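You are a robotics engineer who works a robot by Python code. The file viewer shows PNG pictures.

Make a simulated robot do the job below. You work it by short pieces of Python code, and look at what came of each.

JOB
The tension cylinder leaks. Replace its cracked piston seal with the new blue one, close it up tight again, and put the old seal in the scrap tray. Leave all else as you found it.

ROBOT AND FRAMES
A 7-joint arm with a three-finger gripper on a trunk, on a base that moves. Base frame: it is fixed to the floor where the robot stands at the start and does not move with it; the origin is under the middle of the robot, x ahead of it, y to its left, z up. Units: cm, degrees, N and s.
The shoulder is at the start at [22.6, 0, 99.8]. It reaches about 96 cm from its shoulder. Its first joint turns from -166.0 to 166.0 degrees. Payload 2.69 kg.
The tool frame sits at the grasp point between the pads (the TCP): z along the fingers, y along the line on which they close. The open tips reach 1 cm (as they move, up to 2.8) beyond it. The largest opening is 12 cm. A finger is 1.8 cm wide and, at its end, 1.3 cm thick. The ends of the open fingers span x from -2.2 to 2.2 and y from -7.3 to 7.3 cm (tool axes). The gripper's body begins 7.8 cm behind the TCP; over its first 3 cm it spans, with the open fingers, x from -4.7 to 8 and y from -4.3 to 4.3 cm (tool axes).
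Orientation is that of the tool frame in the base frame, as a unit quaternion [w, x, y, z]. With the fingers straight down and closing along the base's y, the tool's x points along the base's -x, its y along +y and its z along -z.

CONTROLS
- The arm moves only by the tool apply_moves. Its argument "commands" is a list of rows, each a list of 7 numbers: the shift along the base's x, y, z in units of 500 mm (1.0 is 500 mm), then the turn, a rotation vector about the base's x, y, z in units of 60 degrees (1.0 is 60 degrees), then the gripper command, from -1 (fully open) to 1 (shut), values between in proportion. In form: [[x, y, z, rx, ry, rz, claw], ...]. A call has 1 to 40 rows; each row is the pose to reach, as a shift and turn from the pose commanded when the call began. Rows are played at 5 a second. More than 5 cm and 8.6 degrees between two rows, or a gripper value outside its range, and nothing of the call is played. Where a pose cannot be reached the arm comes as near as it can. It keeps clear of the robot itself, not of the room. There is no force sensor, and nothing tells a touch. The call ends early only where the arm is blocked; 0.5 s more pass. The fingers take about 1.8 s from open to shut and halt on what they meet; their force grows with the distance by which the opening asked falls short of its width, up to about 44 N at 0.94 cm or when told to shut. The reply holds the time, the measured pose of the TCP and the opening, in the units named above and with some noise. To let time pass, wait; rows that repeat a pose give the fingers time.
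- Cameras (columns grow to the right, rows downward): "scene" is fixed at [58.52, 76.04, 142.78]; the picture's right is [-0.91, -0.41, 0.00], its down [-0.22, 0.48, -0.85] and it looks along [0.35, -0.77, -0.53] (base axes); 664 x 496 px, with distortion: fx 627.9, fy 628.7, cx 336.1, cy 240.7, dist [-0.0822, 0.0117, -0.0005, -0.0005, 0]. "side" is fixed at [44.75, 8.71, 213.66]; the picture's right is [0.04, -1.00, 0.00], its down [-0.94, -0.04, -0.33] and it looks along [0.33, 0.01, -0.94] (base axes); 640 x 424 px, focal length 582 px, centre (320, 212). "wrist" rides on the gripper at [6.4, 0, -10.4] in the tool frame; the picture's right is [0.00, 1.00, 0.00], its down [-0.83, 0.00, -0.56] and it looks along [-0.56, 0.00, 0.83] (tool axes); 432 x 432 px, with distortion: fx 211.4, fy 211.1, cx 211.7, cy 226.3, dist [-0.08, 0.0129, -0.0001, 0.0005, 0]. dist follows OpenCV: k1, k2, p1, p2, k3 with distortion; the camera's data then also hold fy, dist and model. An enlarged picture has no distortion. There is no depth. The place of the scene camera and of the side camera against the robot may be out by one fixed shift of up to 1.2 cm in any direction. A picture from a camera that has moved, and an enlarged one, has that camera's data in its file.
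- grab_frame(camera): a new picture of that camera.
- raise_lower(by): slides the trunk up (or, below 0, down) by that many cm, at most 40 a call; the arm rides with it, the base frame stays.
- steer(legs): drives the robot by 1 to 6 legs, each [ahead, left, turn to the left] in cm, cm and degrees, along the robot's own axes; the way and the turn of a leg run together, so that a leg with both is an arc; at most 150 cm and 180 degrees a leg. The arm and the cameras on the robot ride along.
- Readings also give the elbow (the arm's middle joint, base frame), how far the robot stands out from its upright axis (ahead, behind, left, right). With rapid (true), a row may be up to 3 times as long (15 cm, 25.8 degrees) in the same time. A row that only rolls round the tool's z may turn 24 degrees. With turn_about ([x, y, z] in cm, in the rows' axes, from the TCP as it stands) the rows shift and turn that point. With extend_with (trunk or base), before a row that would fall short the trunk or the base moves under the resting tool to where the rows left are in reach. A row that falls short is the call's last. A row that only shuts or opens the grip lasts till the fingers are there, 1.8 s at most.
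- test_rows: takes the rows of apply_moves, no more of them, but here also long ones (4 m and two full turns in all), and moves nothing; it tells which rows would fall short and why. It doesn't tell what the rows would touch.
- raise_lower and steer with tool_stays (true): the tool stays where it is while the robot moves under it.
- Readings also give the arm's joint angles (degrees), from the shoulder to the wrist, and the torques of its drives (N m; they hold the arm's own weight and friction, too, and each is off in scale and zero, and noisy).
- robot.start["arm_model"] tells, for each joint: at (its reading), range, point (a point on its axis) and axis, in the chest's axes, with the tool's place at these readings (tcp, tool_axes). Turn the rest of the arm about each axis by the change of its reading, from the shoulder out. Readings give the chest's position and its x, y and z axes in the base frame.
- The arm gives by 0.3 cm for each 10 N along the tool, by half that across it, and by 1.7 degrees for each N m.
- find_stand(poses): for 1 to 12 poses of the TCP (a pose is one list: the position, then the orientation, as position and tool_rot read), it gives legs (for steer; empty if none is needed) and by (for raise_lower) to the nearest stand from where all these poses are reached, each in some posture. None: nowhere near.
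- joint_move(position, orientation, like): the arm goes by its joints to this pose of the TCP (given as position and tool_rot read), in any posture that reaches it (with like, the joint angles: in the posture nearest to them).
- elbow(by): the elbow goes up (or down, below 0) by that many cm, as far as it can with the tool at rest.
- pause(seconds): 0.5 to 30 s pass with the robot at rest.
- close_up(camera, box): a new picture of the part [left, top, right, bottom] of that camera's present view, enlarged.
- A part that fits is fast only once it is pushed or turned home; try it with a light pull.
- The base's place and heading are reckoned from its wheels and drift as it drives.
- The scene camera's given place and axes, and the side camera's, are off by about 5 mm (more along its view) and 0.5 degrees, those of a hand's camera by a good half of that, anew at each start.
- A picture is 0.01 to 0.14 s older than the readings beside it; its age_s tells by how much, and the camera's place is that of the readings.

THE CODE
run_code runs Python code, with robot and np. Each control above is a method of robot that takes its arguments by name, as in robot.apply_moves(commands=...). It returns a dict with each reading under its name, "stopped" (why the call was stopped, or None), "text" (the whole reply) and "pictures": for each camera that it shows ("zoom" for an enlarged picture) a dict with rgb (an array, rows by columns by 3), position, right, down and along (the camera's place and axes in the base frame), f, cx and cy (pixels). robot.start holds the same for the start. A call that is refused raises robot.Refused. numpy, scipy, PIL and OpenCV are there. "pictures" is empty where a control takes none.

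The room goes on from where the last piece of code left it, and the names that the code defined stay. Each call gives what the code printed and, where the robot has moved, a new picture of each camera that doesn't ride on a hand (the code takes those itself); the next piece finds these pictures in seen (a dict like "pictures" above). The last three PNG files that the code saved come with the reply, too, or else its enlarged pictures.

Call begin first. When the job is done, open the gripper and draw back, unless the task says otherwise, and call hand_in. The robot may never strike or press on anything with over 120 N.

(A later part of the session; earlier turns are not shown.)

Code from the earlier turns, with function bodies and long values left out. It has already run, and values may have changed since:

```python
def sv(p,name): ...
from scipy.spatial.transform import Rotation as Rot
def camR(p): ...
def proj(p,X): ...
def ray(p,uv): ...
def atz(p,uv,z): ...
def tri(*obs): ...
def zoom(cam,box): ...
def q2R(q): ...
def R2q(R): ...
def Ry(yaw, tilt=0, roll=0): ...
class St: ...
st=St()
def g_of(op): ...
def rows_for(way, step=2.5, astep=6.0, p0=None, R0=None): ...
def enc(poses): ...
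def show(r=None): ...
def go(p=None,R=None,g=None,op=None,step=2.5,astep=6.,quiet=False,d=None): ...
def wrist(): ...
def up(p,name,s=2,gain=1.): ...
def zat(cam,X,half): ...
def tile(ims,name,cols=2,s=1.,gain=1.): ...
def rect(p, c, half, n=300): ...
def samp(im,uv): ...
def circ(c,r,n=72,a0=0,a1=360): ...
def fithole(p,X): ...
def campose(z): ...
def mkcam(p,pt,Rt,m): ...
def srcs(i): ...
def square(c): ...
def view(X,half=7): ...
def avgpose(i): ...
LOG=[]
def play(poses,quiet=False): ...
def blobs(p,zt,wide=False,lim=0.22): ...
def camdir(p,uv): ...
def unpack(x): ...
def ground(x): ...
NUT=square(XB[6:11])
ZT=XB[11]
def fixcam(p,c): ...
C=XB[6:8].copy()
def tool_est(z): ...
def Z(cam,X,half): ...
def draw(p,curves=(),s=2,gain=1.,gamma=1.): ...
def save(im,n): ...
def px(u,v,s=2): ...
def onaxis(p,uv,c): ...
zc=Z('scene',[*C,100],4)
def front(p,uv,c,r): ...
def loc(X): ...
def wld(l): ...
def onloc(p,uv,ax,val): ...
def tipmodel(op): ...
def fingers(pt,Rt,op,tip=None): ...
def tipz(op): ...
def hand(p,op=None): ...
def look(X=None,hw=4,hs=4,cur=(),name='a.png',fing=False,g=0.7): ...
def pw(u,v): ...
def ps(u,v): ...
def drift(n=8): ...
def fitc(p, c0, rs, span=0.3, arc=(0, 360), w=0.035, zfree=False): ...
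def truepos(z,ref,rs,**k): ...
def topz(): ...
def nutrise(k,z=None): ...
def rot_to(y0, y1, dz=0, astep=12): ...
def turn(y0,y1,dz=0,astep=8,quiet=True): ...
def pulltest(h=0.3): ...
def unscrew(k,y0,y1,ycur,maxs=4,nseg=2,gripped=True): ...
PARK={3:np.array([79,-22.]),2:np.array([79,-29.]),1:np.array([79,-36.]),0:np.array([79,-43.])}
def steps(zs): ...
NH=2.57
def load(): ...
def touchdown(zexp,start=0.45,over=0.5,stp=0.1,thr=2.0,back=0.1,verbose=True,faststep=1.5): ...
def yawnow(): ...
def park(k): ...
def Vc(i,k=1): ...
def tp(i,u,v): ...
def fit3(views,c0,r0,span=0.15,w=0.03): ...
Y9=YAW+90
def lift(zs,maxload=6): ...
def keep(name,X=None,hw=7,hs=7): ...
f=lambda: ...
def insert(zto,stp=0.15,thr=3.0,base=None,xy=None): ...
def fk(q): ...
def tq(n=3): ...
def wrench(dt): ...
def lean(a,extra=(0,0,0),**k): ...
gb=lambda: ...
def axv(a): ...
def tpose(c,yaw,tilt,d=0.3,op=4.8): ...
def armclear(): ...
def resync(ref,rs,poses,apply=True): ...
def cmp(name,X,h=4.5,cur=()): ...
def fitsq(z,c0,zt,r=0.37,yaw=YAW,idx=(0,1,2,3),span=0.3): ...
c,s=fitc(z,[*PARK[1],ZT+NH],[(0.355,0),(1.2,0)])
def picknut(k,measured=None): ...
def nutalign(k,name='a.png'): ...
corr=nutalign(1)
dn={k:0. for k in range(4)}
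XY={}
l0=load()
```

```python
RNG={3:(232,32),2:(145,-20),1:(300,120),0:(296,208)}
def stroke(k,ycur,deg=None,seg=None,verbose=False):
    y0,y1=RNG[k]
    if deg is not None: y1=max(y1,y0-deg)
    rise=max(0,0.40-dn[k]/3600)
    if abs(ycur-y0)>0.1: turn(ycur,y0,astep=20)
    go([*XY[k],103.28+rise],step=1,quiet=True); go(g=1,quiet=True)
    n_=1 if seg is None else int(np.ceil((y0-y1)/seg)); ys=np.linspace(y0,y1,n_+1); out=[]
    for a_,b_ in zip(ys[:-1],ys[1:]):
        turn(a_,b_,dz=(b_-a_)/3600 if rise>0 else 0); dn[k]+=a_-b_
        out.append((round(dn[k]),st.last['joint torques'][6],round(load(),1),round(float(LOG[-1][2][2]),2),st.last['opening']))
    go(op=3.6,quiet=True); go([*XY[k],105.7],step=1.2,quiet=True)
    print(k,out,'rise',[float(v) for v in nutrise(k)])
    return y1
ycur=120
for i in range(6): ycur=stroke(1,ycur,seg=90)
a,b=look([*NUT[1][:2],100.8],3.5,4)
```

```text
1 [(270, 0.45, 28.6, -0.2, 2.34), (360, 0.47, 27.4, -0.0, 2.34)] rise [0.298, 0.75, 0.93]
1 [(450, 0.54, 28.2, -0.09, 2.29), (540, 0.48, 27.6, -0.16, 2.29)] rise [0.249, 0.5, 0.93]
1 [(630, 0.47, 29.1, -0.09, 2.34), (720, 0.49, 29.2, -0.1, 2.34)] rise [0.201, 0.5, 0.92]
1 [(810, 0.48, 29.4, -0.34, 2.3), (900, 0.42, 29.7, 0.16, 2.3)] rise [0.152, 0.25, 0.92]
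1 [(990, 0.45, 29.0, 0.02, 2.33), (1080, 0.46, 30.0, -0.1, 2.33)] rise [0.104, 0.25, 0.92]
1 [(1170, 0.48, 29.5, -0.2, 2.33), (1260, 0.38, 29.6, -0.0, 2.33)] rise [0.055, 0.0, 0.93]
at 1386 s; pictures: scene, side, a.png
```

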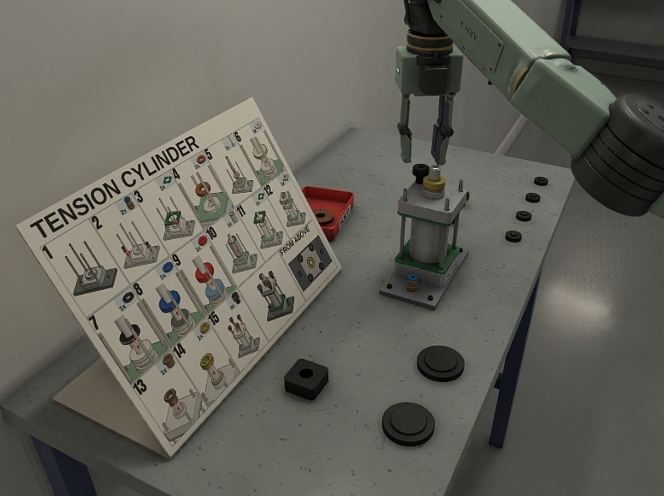

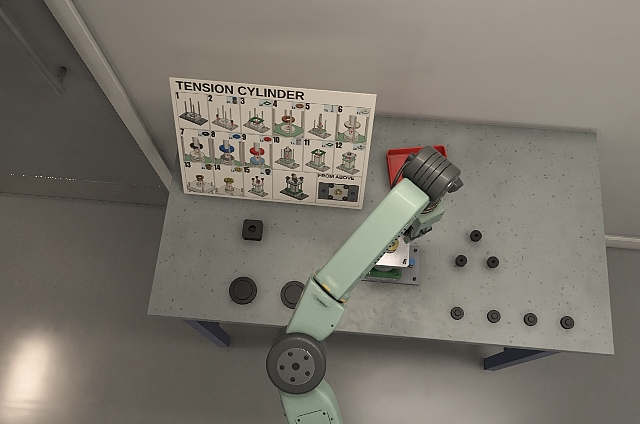

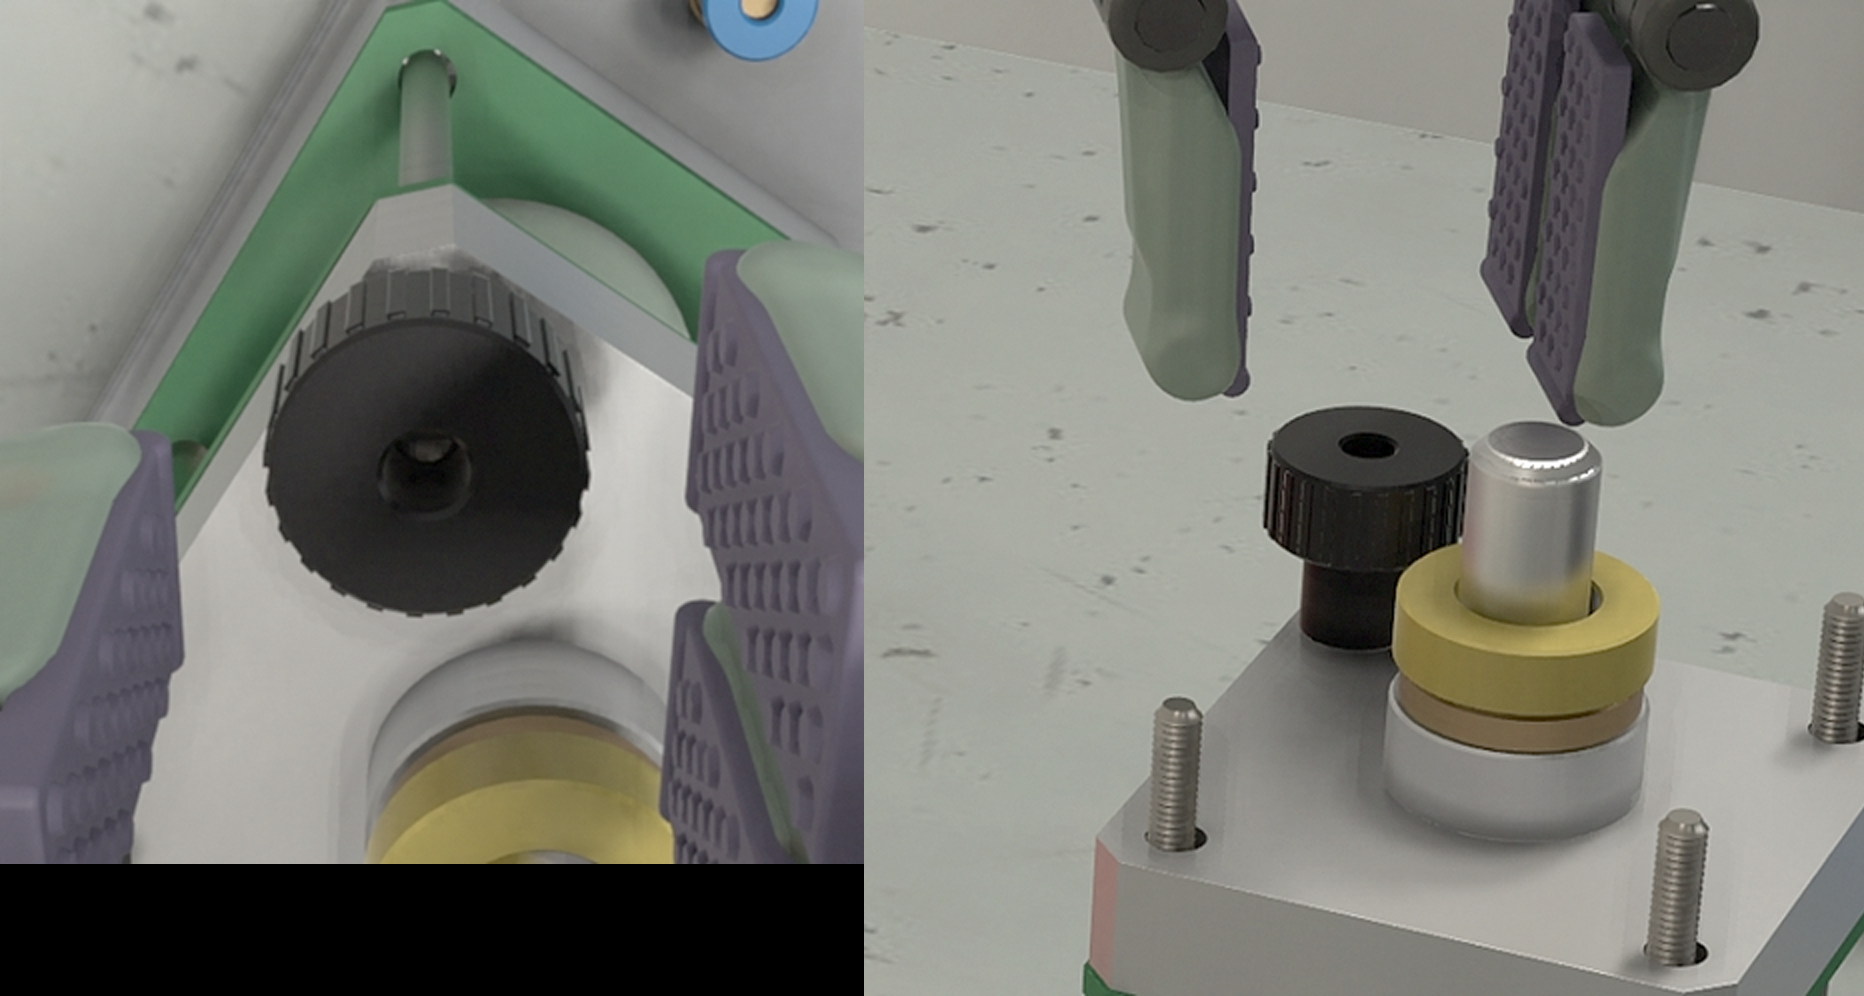

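```python
go([*XY[1],109],step=1.5,quiet=True); go([78.25,C[1]+0.02,109],Y9,op=9.6,quiet=True); go([78.25,C[1]+0.02,100.0],step=1.5,quiet=True)
go(op=8.6,quiet=True); go(op=7.7); go(op=8.6,quiet=True); go(op=9.4,quiet=True); go([st.p[0],st.p[1],109],step=1.5,quiet=True)
z3=topz(); save(np.hstack([draw(zc,[],2,1.3,.7)[:,200:1150],draw(z3,[],2,1.3,.7)[:,200:1150]]),'b.png')
picknut(2)
go([NUT[2][0]-0.05,NUT[2][1],108.5],quiet=True); turn(90,145,astep=20); show(st.last)
corr=nutalign(2)
```

```text
t 1391.7 p [78.27, -4.36, 99.87] ypr [87.    0.08 -0.08] err [ 0.02  0.09 -0.13] op 8.19 j [-38.1, 106.5, 78.8, 81.0, 75.0, 103.2, 46.7] tq [-0.44, 19.56, -9.09, -0.67, 0.18, 0.14, 0.47] stop None
nut at [ 78.918 -28.94   87.453] 0.5473082
t 1401.7 p [78.83, -28.89, 89.15] ypr [89.84  0.16 -0.16] err [-0.07  0.05 -0.05] op 2.35 j [-6.7, 100.2, 90.4, 66.9, 80.5, 93.5, 29.7] tq [-0.33, 22.81, -8.92, -0.49, -0.01, 0.19, 0.34] stop None
t 1408.5 p [75.31, -1.12, 108.4] ypr [144.83  -0.07  -0.22] err [ 0.06  0.01 -0.1 ] op 2.35 j [-44.0, 118.0, 78.4, 79.2, 63.8, 105.4, -6.6] tq [-0.69, 18.4, -8.49, -2.02, 0.01, 0.1, 0.48] stop None
nut [ 75.408  -1.231 106.75 ] 0.52 in hand [ 0.095 -0.115 -1.686] tip [ 75.246  -1.059 100.9  ] 0.37 corr [-0.162  0.172]
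at 1409 s; pictures: scene, side, b.png, a.png
```

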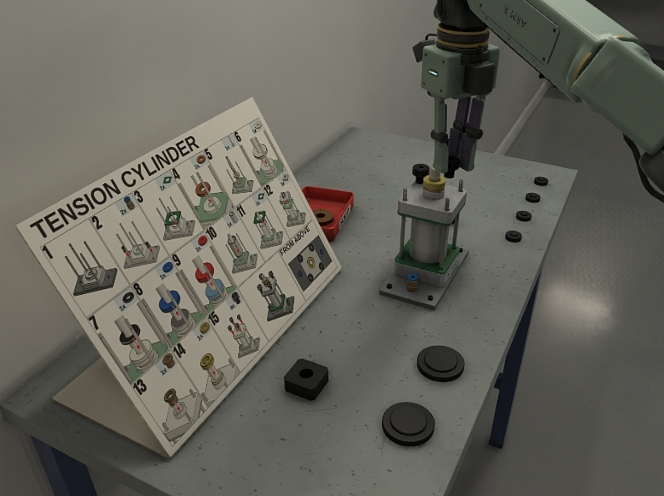

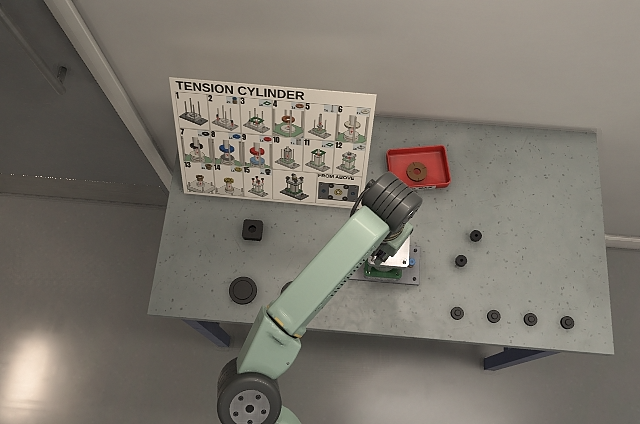

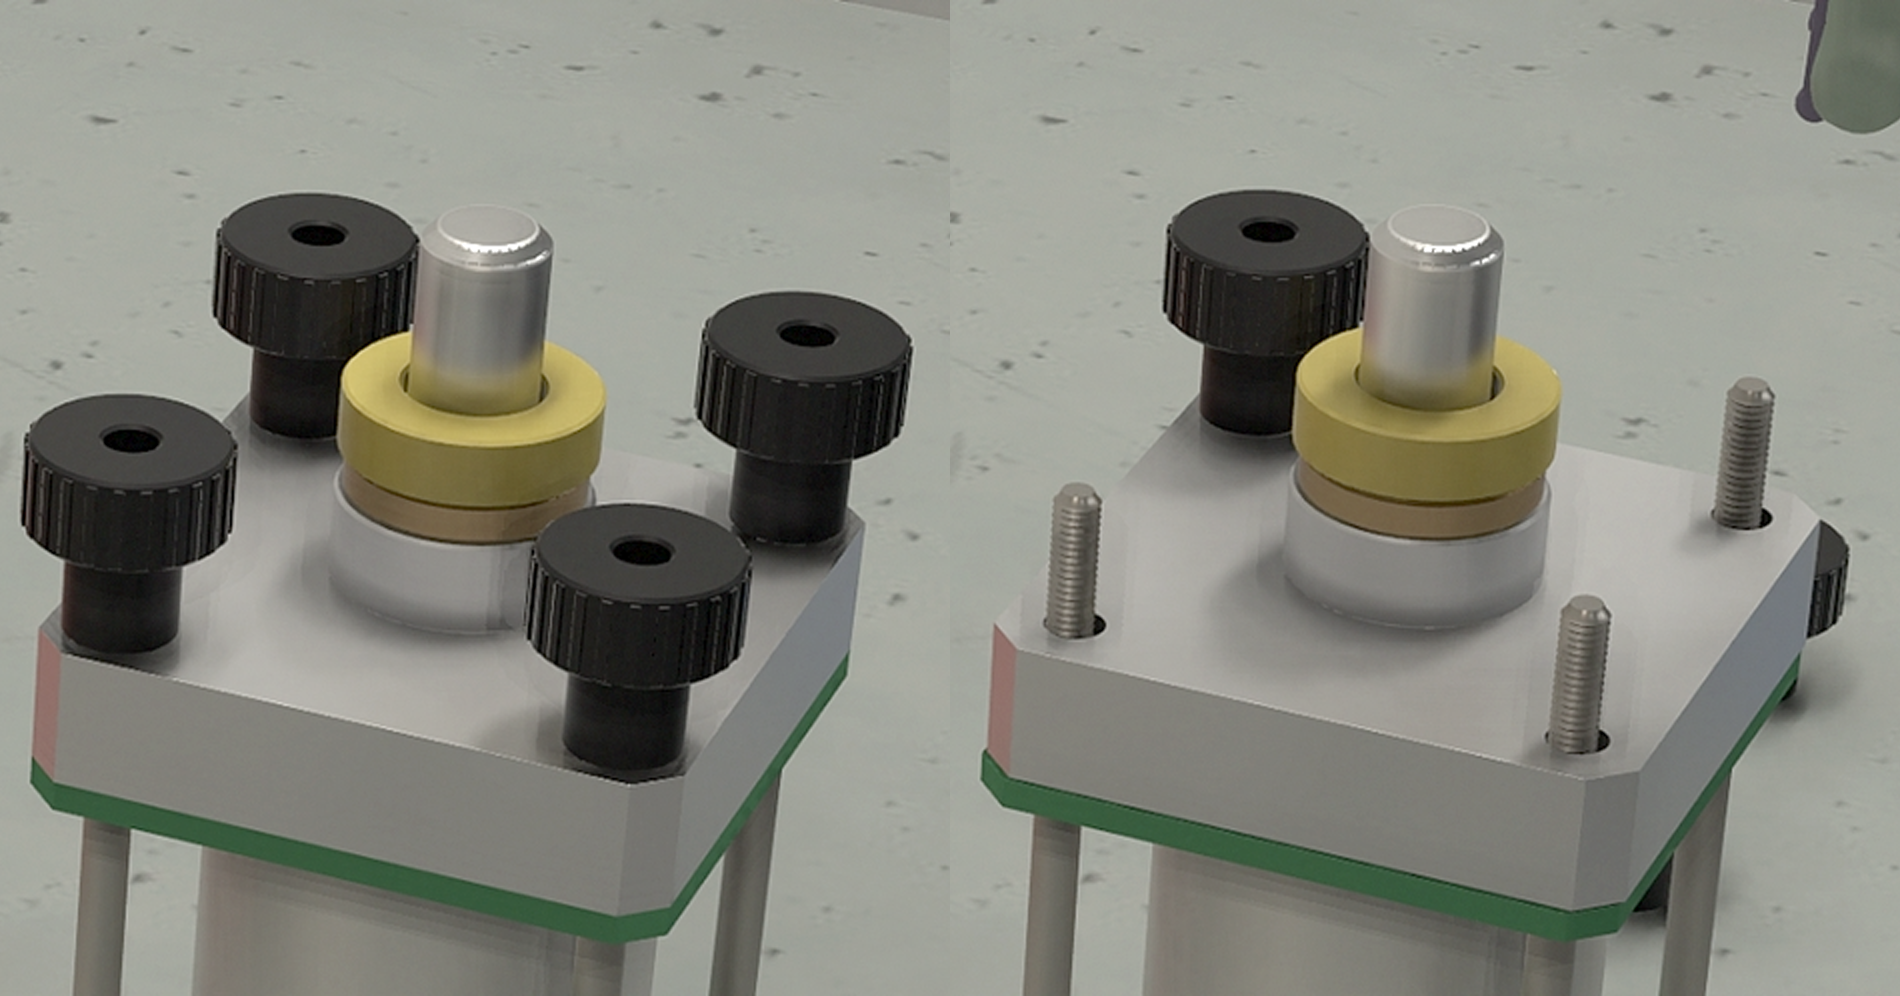

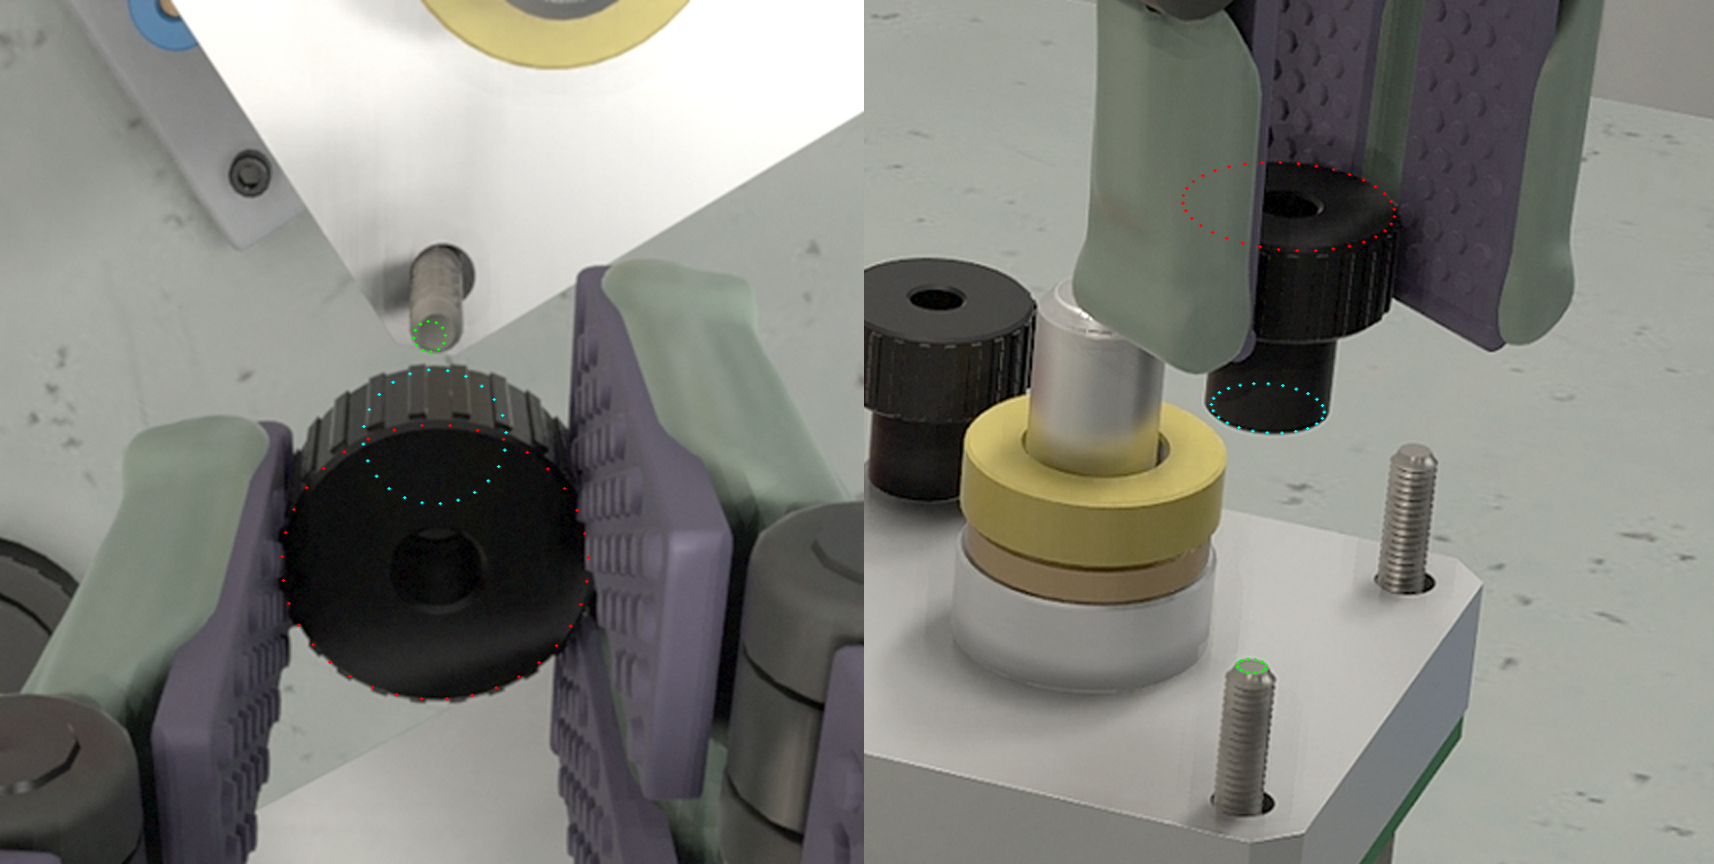

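```python
def startnut(k,corr,inhand,y0,y1):
    go(d=[*corr,0],quiet=True); go([st.p[0],st.p[1],105.8],step=1,quiet=True)
    ok=insert(103.0,stp=0.12,thr=2.3)
    zc_=st.p[2]+LOG[-1][1][2]; print('contact z',zc_)
    if ok or not 103.45<zc_<103.95: return False
    ax=st.p[:2]+np.array(inhand); XY[k]=ax.copy(); z0=zc_-0.1
    go([*st.p[:2],z0],quiet=True)
    n_=int(np.ceil((y0-y1)/8)); rows=[]
    for i in range(1,n_+1):
        dy=(y1-y0)*i/n_; o=Rot.from_euler('z',dy,degrees=True).apply([*inhand,0])
        rows.append((np.array([ax[0]-o[0],ax[1]-o[1],z0+dy/3600]),Ry(y0+dy),1))
    play(rows,quiet=True); dn[k]+=y0-y1; print(dn[k],st.last['joint torques'][6],round(load(),1),LOG[-1][1],LOG[-1][2],st.last['opening'])
    go(d=[0,0,0.08],quiet=True); l0=load(); print('pull',pulltest(0.25),load()-l0); go(d=[0,0,-0.25],quiet=True)
    go(op=3.6,quiet=True); go([*XY[k],105.8],step=1.2,quiet=True); print(nutrise(k),XY[k]-NUT[k][:2]); return True
print(startnut(2,(-0.15,0.11),(0.095,-0.11),145,-20))
a,b=look([*NUT[2][:2],100.8],3.5,4)
```

```text
contact 26.2 [(105.68, 26.2, -0.01), (105.56, 27.1, -0.01), (105.44, 26.1, -0.09), (105.32, 26.9, -0.06), (105.2, 26.4, 0.01), (105.08, 26.5, -0.04), (104.96, 26.2, 0.0), (104.84, 26.6, -0.03), (104.72, 26.3, -0.14), (104.6, 26.2, -0.06), (104.48, 26.8, -0.13), (104.36, 26.5, -0.04), (104.24, 26.4, -0.05), (104.12, 27.3, 0.03), (104.0, 27.0, -0.06), (103.88, 27.3, 0.05), (103.76, 27.5, -0.12), (103.64, 25.7, 0.0), (103.52, 25.6, 0.12), (103.4, 23.5, 0.24)]
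contact z 103.64
165.0 0.36 25.1 [0.074 0.025 0.206] [ 0.     0.    -0.282] 2.35
pull (0.0, 1.8200000000000003) 4.400000000000002
(np.float64(1.423), np.float64(-10.0), 0.13) [-0.105  0.   ]
True
at 1428 s; pictures: scene, side, a.png
```

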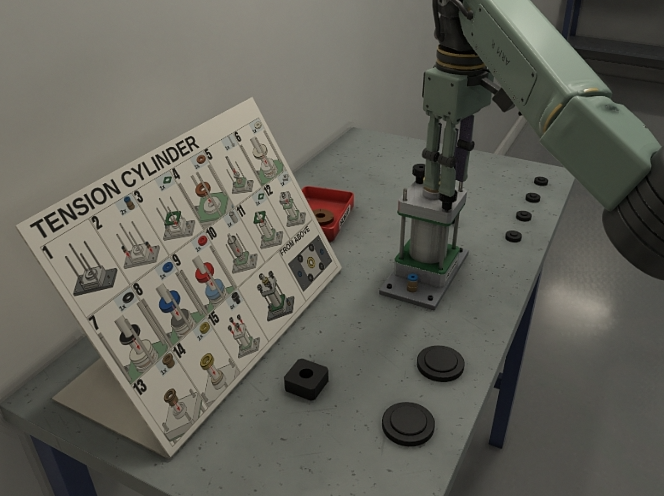

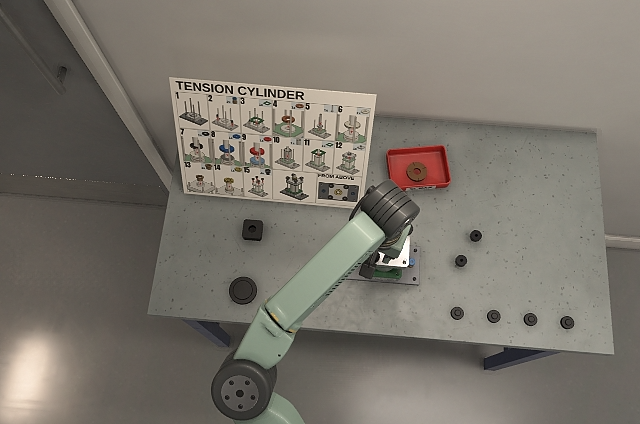

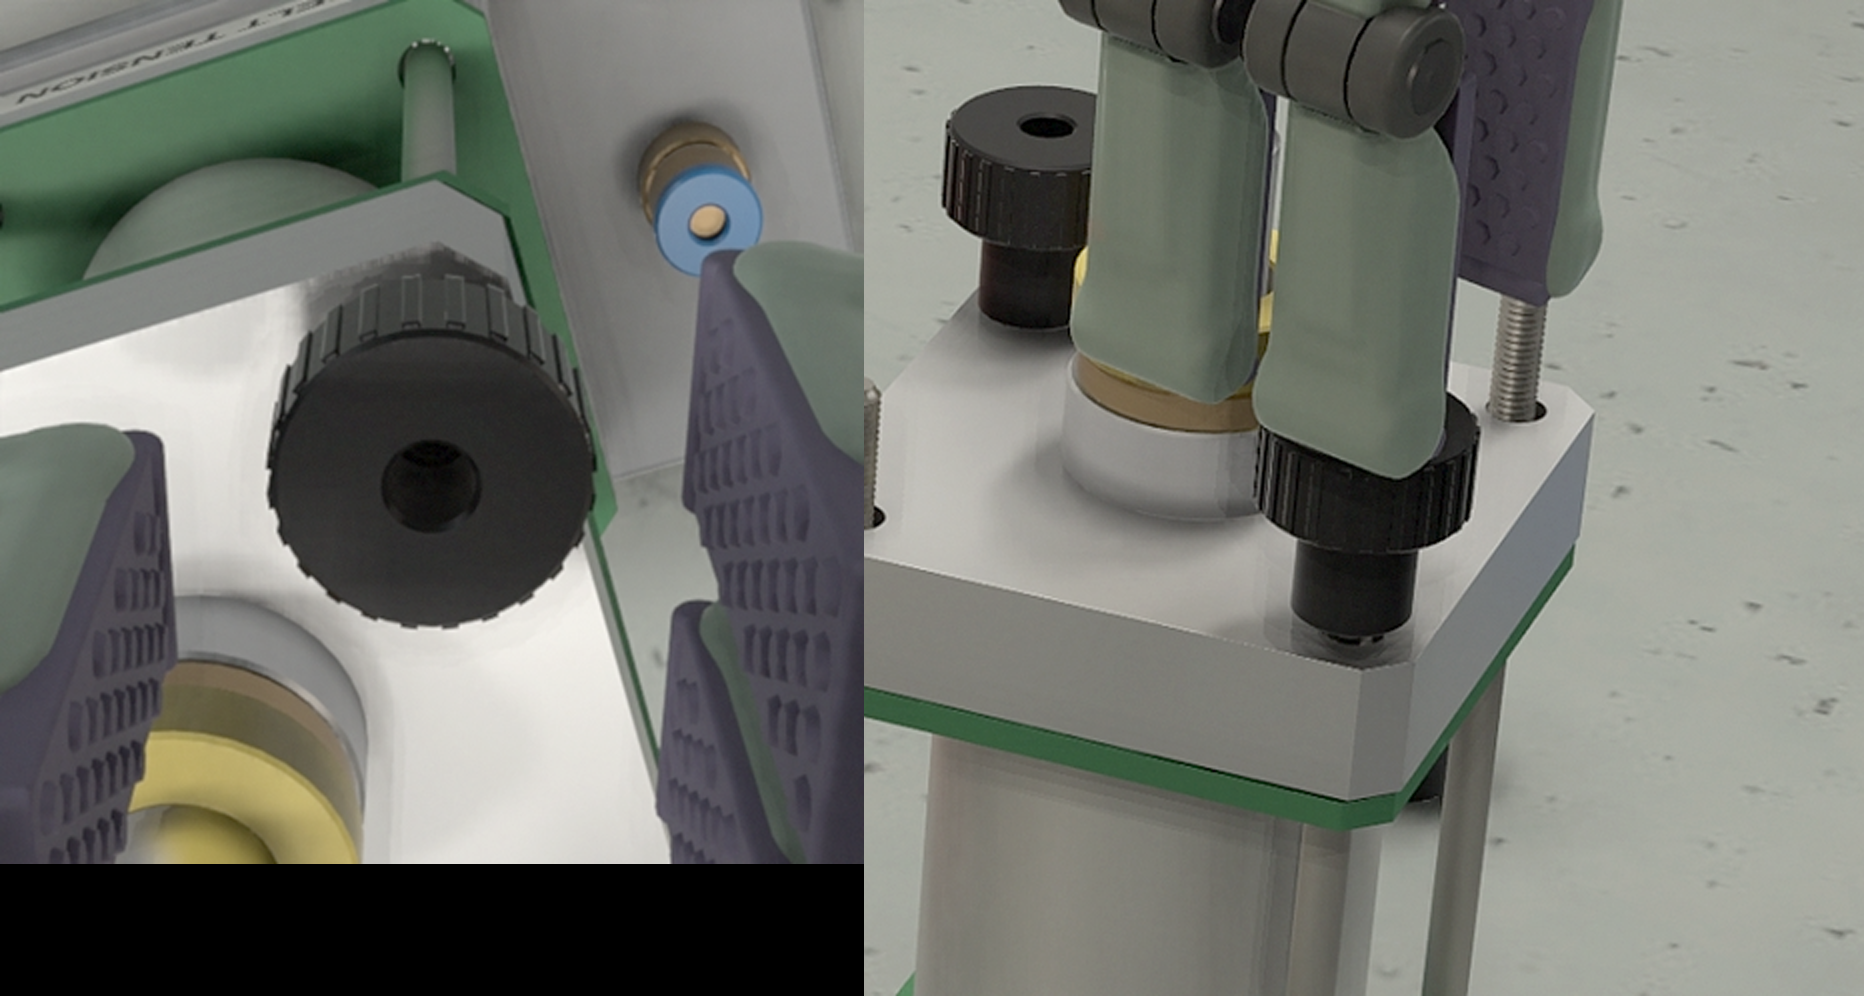

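```python
XY[2]=XY[2]+[0.03,0]
ycur=-20
while dn[2]<1259: ycur=stroke(2,ycur,deg=1260-dn[2],seg=90)
go([*XY[2],109],step=1.5,quiet=True); print([float(v) for v in nutrise(2)],dn)
turn(ycur,90,astep=20)
picknut(3)
go([NUT[3][0]-0.07,NUT[3][1],108.5],quiet=True); turn(90,232,astep=20); show(st.last)
corr=nutalign(3)
```

```text
2 [(248, 0.41, 27.6, 0.02, 2.3), (330, 0.48, 27.4, -0.15, 2.3)] rise [0.806, 10.0, 0.14]
2 [(412, 0.43, 27.1, -0.24, 2.29), (495, 0.42, 32.0, -0.04, 2.29)] rise [0.505, 10.0, 0.17]
2 [(578, 0.42, 31.5, 0.02, 2.33), (660, 0.41, 31.7, -0.28, 2.33)] rise [1.272, -10.0, 0.13]
2 [(742, 0.35, 31.8, 0.17, 2.29), (825, 0.37, 30.3, -0.28, 2.29)] rise [1.246, -10.0, 0.14]
2 [(908, 0.37, 31.9, -0.08, 2.31), (990, 0.36, 31.9, 0.08, 2.31)] rise [0.675, 10.0, 0.17]
2 [(1072, 0.51, 26.7, 0.17, 2.31), (1155, 0.42, 27.2, -0.15, 2.31)] rise [0.76, 10.0, 0.13]
2 [(1208, 0.37, 26.7, 0.09, 2.31), (1260, 0.54, 26.3, -0.01, 2.31)] rise [1.114, 10.0, 0.37]
[0.046, 0.25, 0.98] {0: 0.0, 1: np.float64(1260.0), 2: np.float64(1260.0), 3: 0.0}
nut at [ 78.926 -21.872  87.453] 0.5375844
t 1515.9 p [78.96, -21.84, 89.17] ypr [89.92 -0.08 -0.08] err [ 0.05  0.03 -0.03] op 2.27 j [-17.2, 103.5, 93.4, 75.9, 76.3, 90.1, 31.7] tq [-0.27, 20.65, -9.36, -1.13, 0.13, 0.27, 0.46] stop None
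t 1523.3 p [74.95, -7.49, 108.5] ypr [-128.15    0.16    0.2 ] err [ 0.04 -0.    0.  ] op 2.27 j [-37.2, 119.2, 79.7, 79.2, 62.5, 104.0, -99.9] tq [-0.78, 17.86, -8.49, -2.37, 0.08, 0.17, 0.46] stop None
nut [ 74.931  -7.474 106.75 ] 0.58 in hand [ 0.032  0.037 -1.774] tip [ 74.957  -7.46  100.9  ] 0.52 corr [0.026 0.014]
at 1523 s; pictures: scene, side, a.png
```

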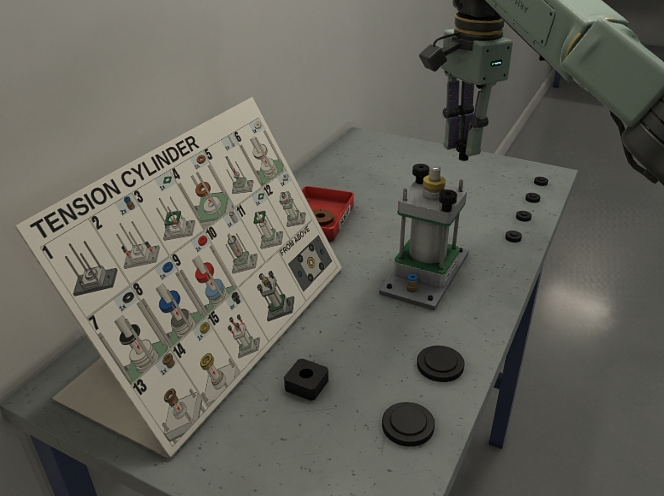

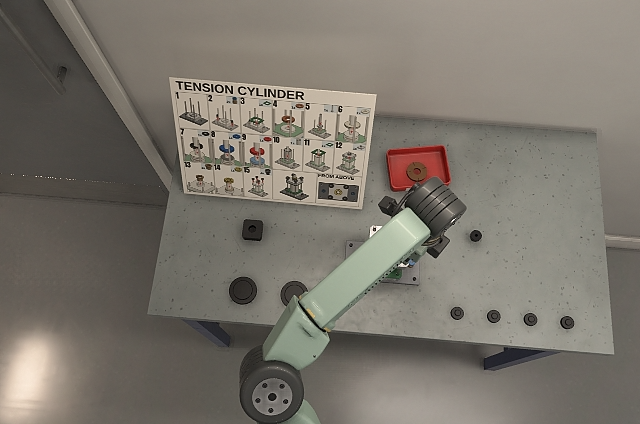

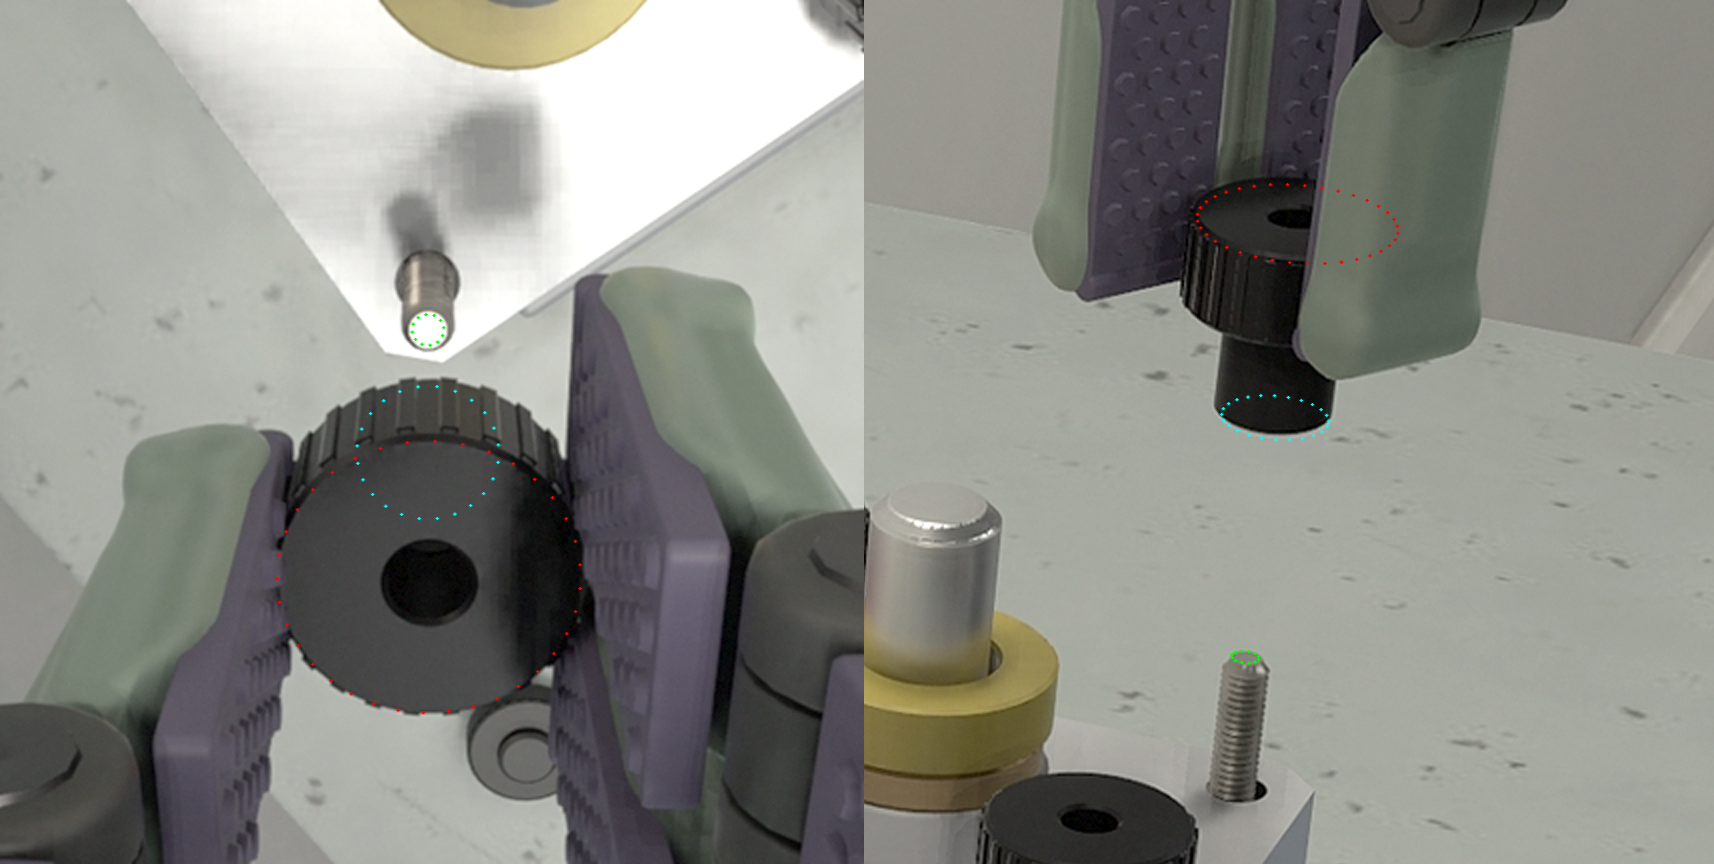

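```python
ok=startnut(3,(0.0,0.01),(0.02,0.03),232,32); print(ok)
if ok:
    XY[3]=NUT[3][:2]+[-0.05,0.01]; ycur=32
    while dn[3]<1259: ycur=stroke(3,ycur,deg=1260-dn[3],seg=100)
    go([*XY[3],109],step=1.5,quiet=True); print([float(v) for v in nutrise(3)],dn)
    turn(ycur,90,astep=20)
    picknut(0)
    go([NUT[0][0]-0.07,NUT[0][1],108.5],quiet=True); turn(90,296,astep=20); show(st.last)
    corr=nutalign(0)
```

```text
contact 26.8 [(105.68, 26.4, 0.14), (105.56, 26.8, 0.06), (105.44, 26.8, 0.05), (105.32, 26.6, -0.02), (105.2, 26.7, -0.06), (105.08, 26.0, 0.02), (104.96, 25.3, 0.06), (104.84, 27.0, 0.14), (104.72, 24.8, 0.03), (104.6, 25.9, 0.11), (104.48, 26.4, 0.06), (104.36, 26.8, 0.02), (104.24, 26.0, 0.03), (104.12, 25.9, 0.11), (104.0, 26.6, 0.06), (103.88, 26.0, 0.11), (103.76, 26.4, 0.13), (103.64, 26.5, -0.04), (103.52, 24.5, 0.08), (103.4, 23.2, 0.2)]
contact z 103.6
200.0 0.48 23.9 [ 0.042 -0.102 -0.044] [0.    0.    0.048] 2.32
pull (0.0, 3.5599999999999987) 6.210000000000001
(np.float64(1.326), np.float64(-5.0), 0.37) [-0.05  0.04]
True
3 [(300, 0.48, 28.3, -0.16, 2.34), (400, 0.5, 26.1, 0.05, 2.34)] rise [1.135, -1.5, 0.38]
3 [(500, 0.46, 27.1, -0.05, 2.32), (600, 0.4, 26.9, -0.2, 2.32)] rise [1.333, -8.5, 0.34]
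3 [(700, 0.42, 27.2, -0.16, 2.31), (800, 0.46, 27.3, -0.31, 2.31)] rise [1.129, -5.25, 0.39]
3 [(900, 0.55, 27.7, -0.41, 2.32), (1000, 0.49, 27.4, -0.06, 2.32)] rise [1.169, -4.0, 0.33]
3 [(1100, 0.48, 27.9, -0.26, 2.32), (1200, 0.45, 27.1, 0.05, 2.32)] rise [1.21, -0.75, 0.34]
3 [(1260, 0.47, 28.2, 0.2, 2.32)] rise [0.945, 0.5, 0.28]
[0.048, 0.25, 0.96] {0: 0.0, 1: np.float64(1260.0), 2: np.float64(1260.0), 3: np.float64(1260.0)}
nut at [ 84.932 -25.448  87.453] 0.5371416
t 1619.1 p [84.94, -25.56, 89.13] ypr [90.  0.  0.] err [ 0.03 -0.11 -0.07] op 2.33 j [-3.5, 98.2, 89.4, 50.9, 83.9, 95.7, 42.3] tq [-0.04, 24.68, -7.0, 0.13, 0.08, 0.24, 0.38] stop None
t 1627.3 p [81.73, -1.46, 108.43] ypr [-64.27   0.06   0.1 ] err [ 0.14 -0.01 -0.07] op 2.33 j [-33.1, 121.3, 91.9, 61.5, 61.3, 102.9, -147.0] tq [-1.02, 20.73, -7.53, -3.11, 0.05, 0.23, 0.46] stop None
nut [ 81.675  -1.408 106.75 ] 0.59 in hand [ 0.028  0.04  -1.684] tip [ 81.671  -1.446 100.9  ] 0.47 corr [-0.004 -0.038]
at 1627 s; pictures: scene, side, a.png
```

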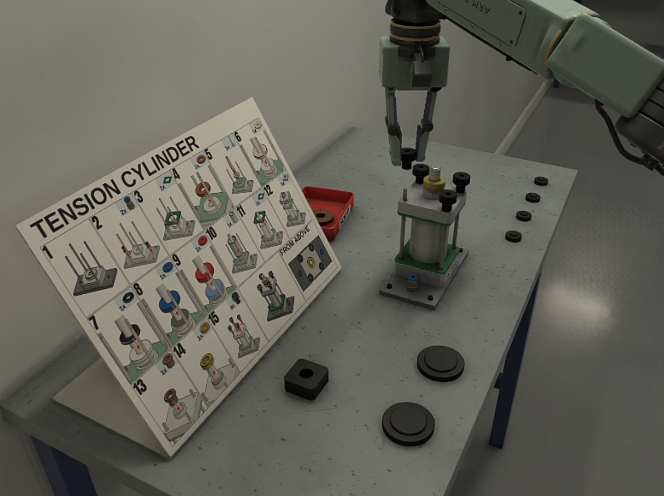

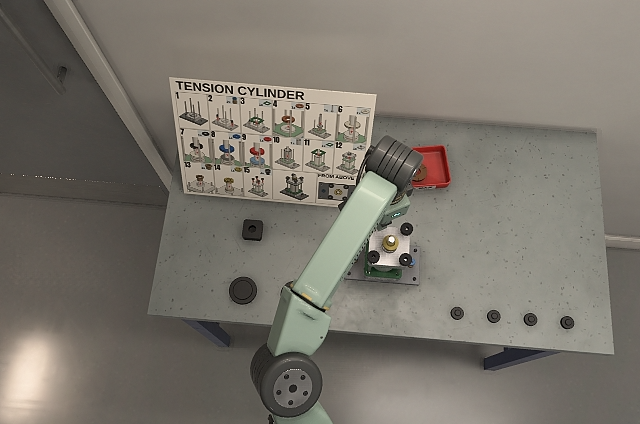

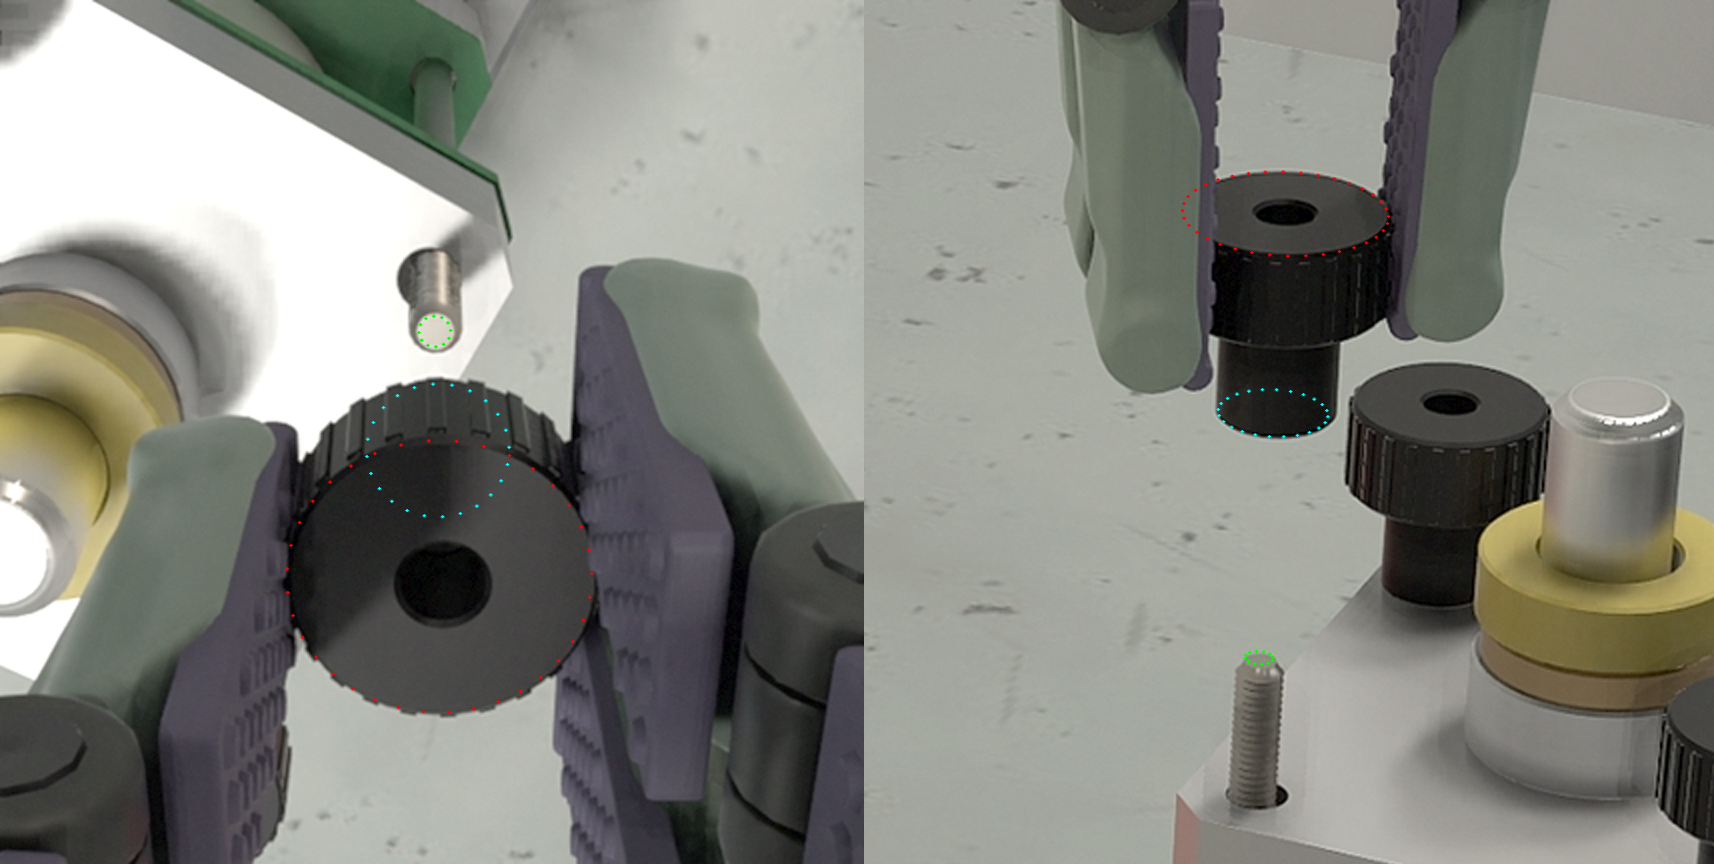

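```python
OPN={0:2.95,1:3.6,2:3.6,3:3.6}
def stroke(k,ycur,deg=None,seg=None,meas=False):
    y0,y1=RNG[k]
    if deg is not None: y1=max(y1,y0-deg)
    rise=max(0,0.40-dn[k]/3600)
    if abs(ycur-y0)>0.1: turn(ycur,y0,astep=20)
    go([*XY[k],103.27+rise],op=OPN[k],step=1,quiet=True); go(g=1,quiet=True)
    n_=1 if seg is None else int(np.ceil((y0-y1)/seg)); ys=np.linspace(y0,y1,n_+1); out=[]
    for a_,b_ in zip(ys[:-1],ys[1:]):
        turn(a_,b_,dz=(b_-a_)/3600 if rise>0 else 0); dn[k]+=a_-b_
        out.append((round(dn[k]),st.last['joint torques'][6],round(load(),1),round(float(LOG[-1][2][2]),2),st.last['opening']))
    go(op=OPN[k],quiet=True); go([*XY[k],105.7],step=1.2,quiet=True)
    print(k,out,*(['rise',[float(v) for v in nutrise(k)]] if meas else []))
    return y1
ok=startnut(0,(0.0,-0.035),(0.02,0.03),296,208); print(ok)
if ok:
    XY[0]=NUT[0][:2]+[-0.06,0.0]; ycur=208; go(op=OPN[0],quiet=True)
    for i in range(3): ycur=stroke(0,ycur,meas=True)
    a,b=look([*NUT[0][:2],100.8],3.5,4)
```

```text
contact 28.2 [(105.68, 27.8, 0.0), (105.56, 28.5, -0.11), (105.44, 28.2, -0.07), (105.32, 27.9, -0.05), (105.2, 28.0, -0.2), (105.08, 27.8, -0.08), (104.96, 28.0, -0.08), (104.84, 27.4, -0.09), (104.72, 27.9, -0.08), (104.6, 28.0, -0.08), (104.48, 28.5, -0.13), (104.36, 29.2, 0.0), (104.24, 28.3, -0.03), (104.12, 28.2, -0.13), (104.0, 27.9, -0.26), (103.88, 28.2, -0.13), (103.76, 28.5, -0.17), (103.64, 27.5, -0.05), (103.52, 27.9, 0.04), (103.4, 25.2, 0.16)]
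contact z 103.56
88.0 0.48 26.3 [-0.017  0.12   0.094] [-0.056 -0.25   0.017] 2.33
pull (0.010000000000005116, 2.5400000000000027) 4.149999999999999
(np.float64(-0.187), np.float64(10.0), 0.25) [-0.05  -0.005]
True
0 [(176, 0.49, 29.8, 0.02, 2.33)] rise [1.53, 10.0, 0.28]
0 [(264, 0.52, 29.4, 0.02, 2.33)] rise [1.503, 10.0, 0.29]
0 [(352, 0.46, 30.7, -0.09, 2.34)] rise [1.483, 10.0, 0.29]
at 1667 s; pictures: scene, side, a.png
```

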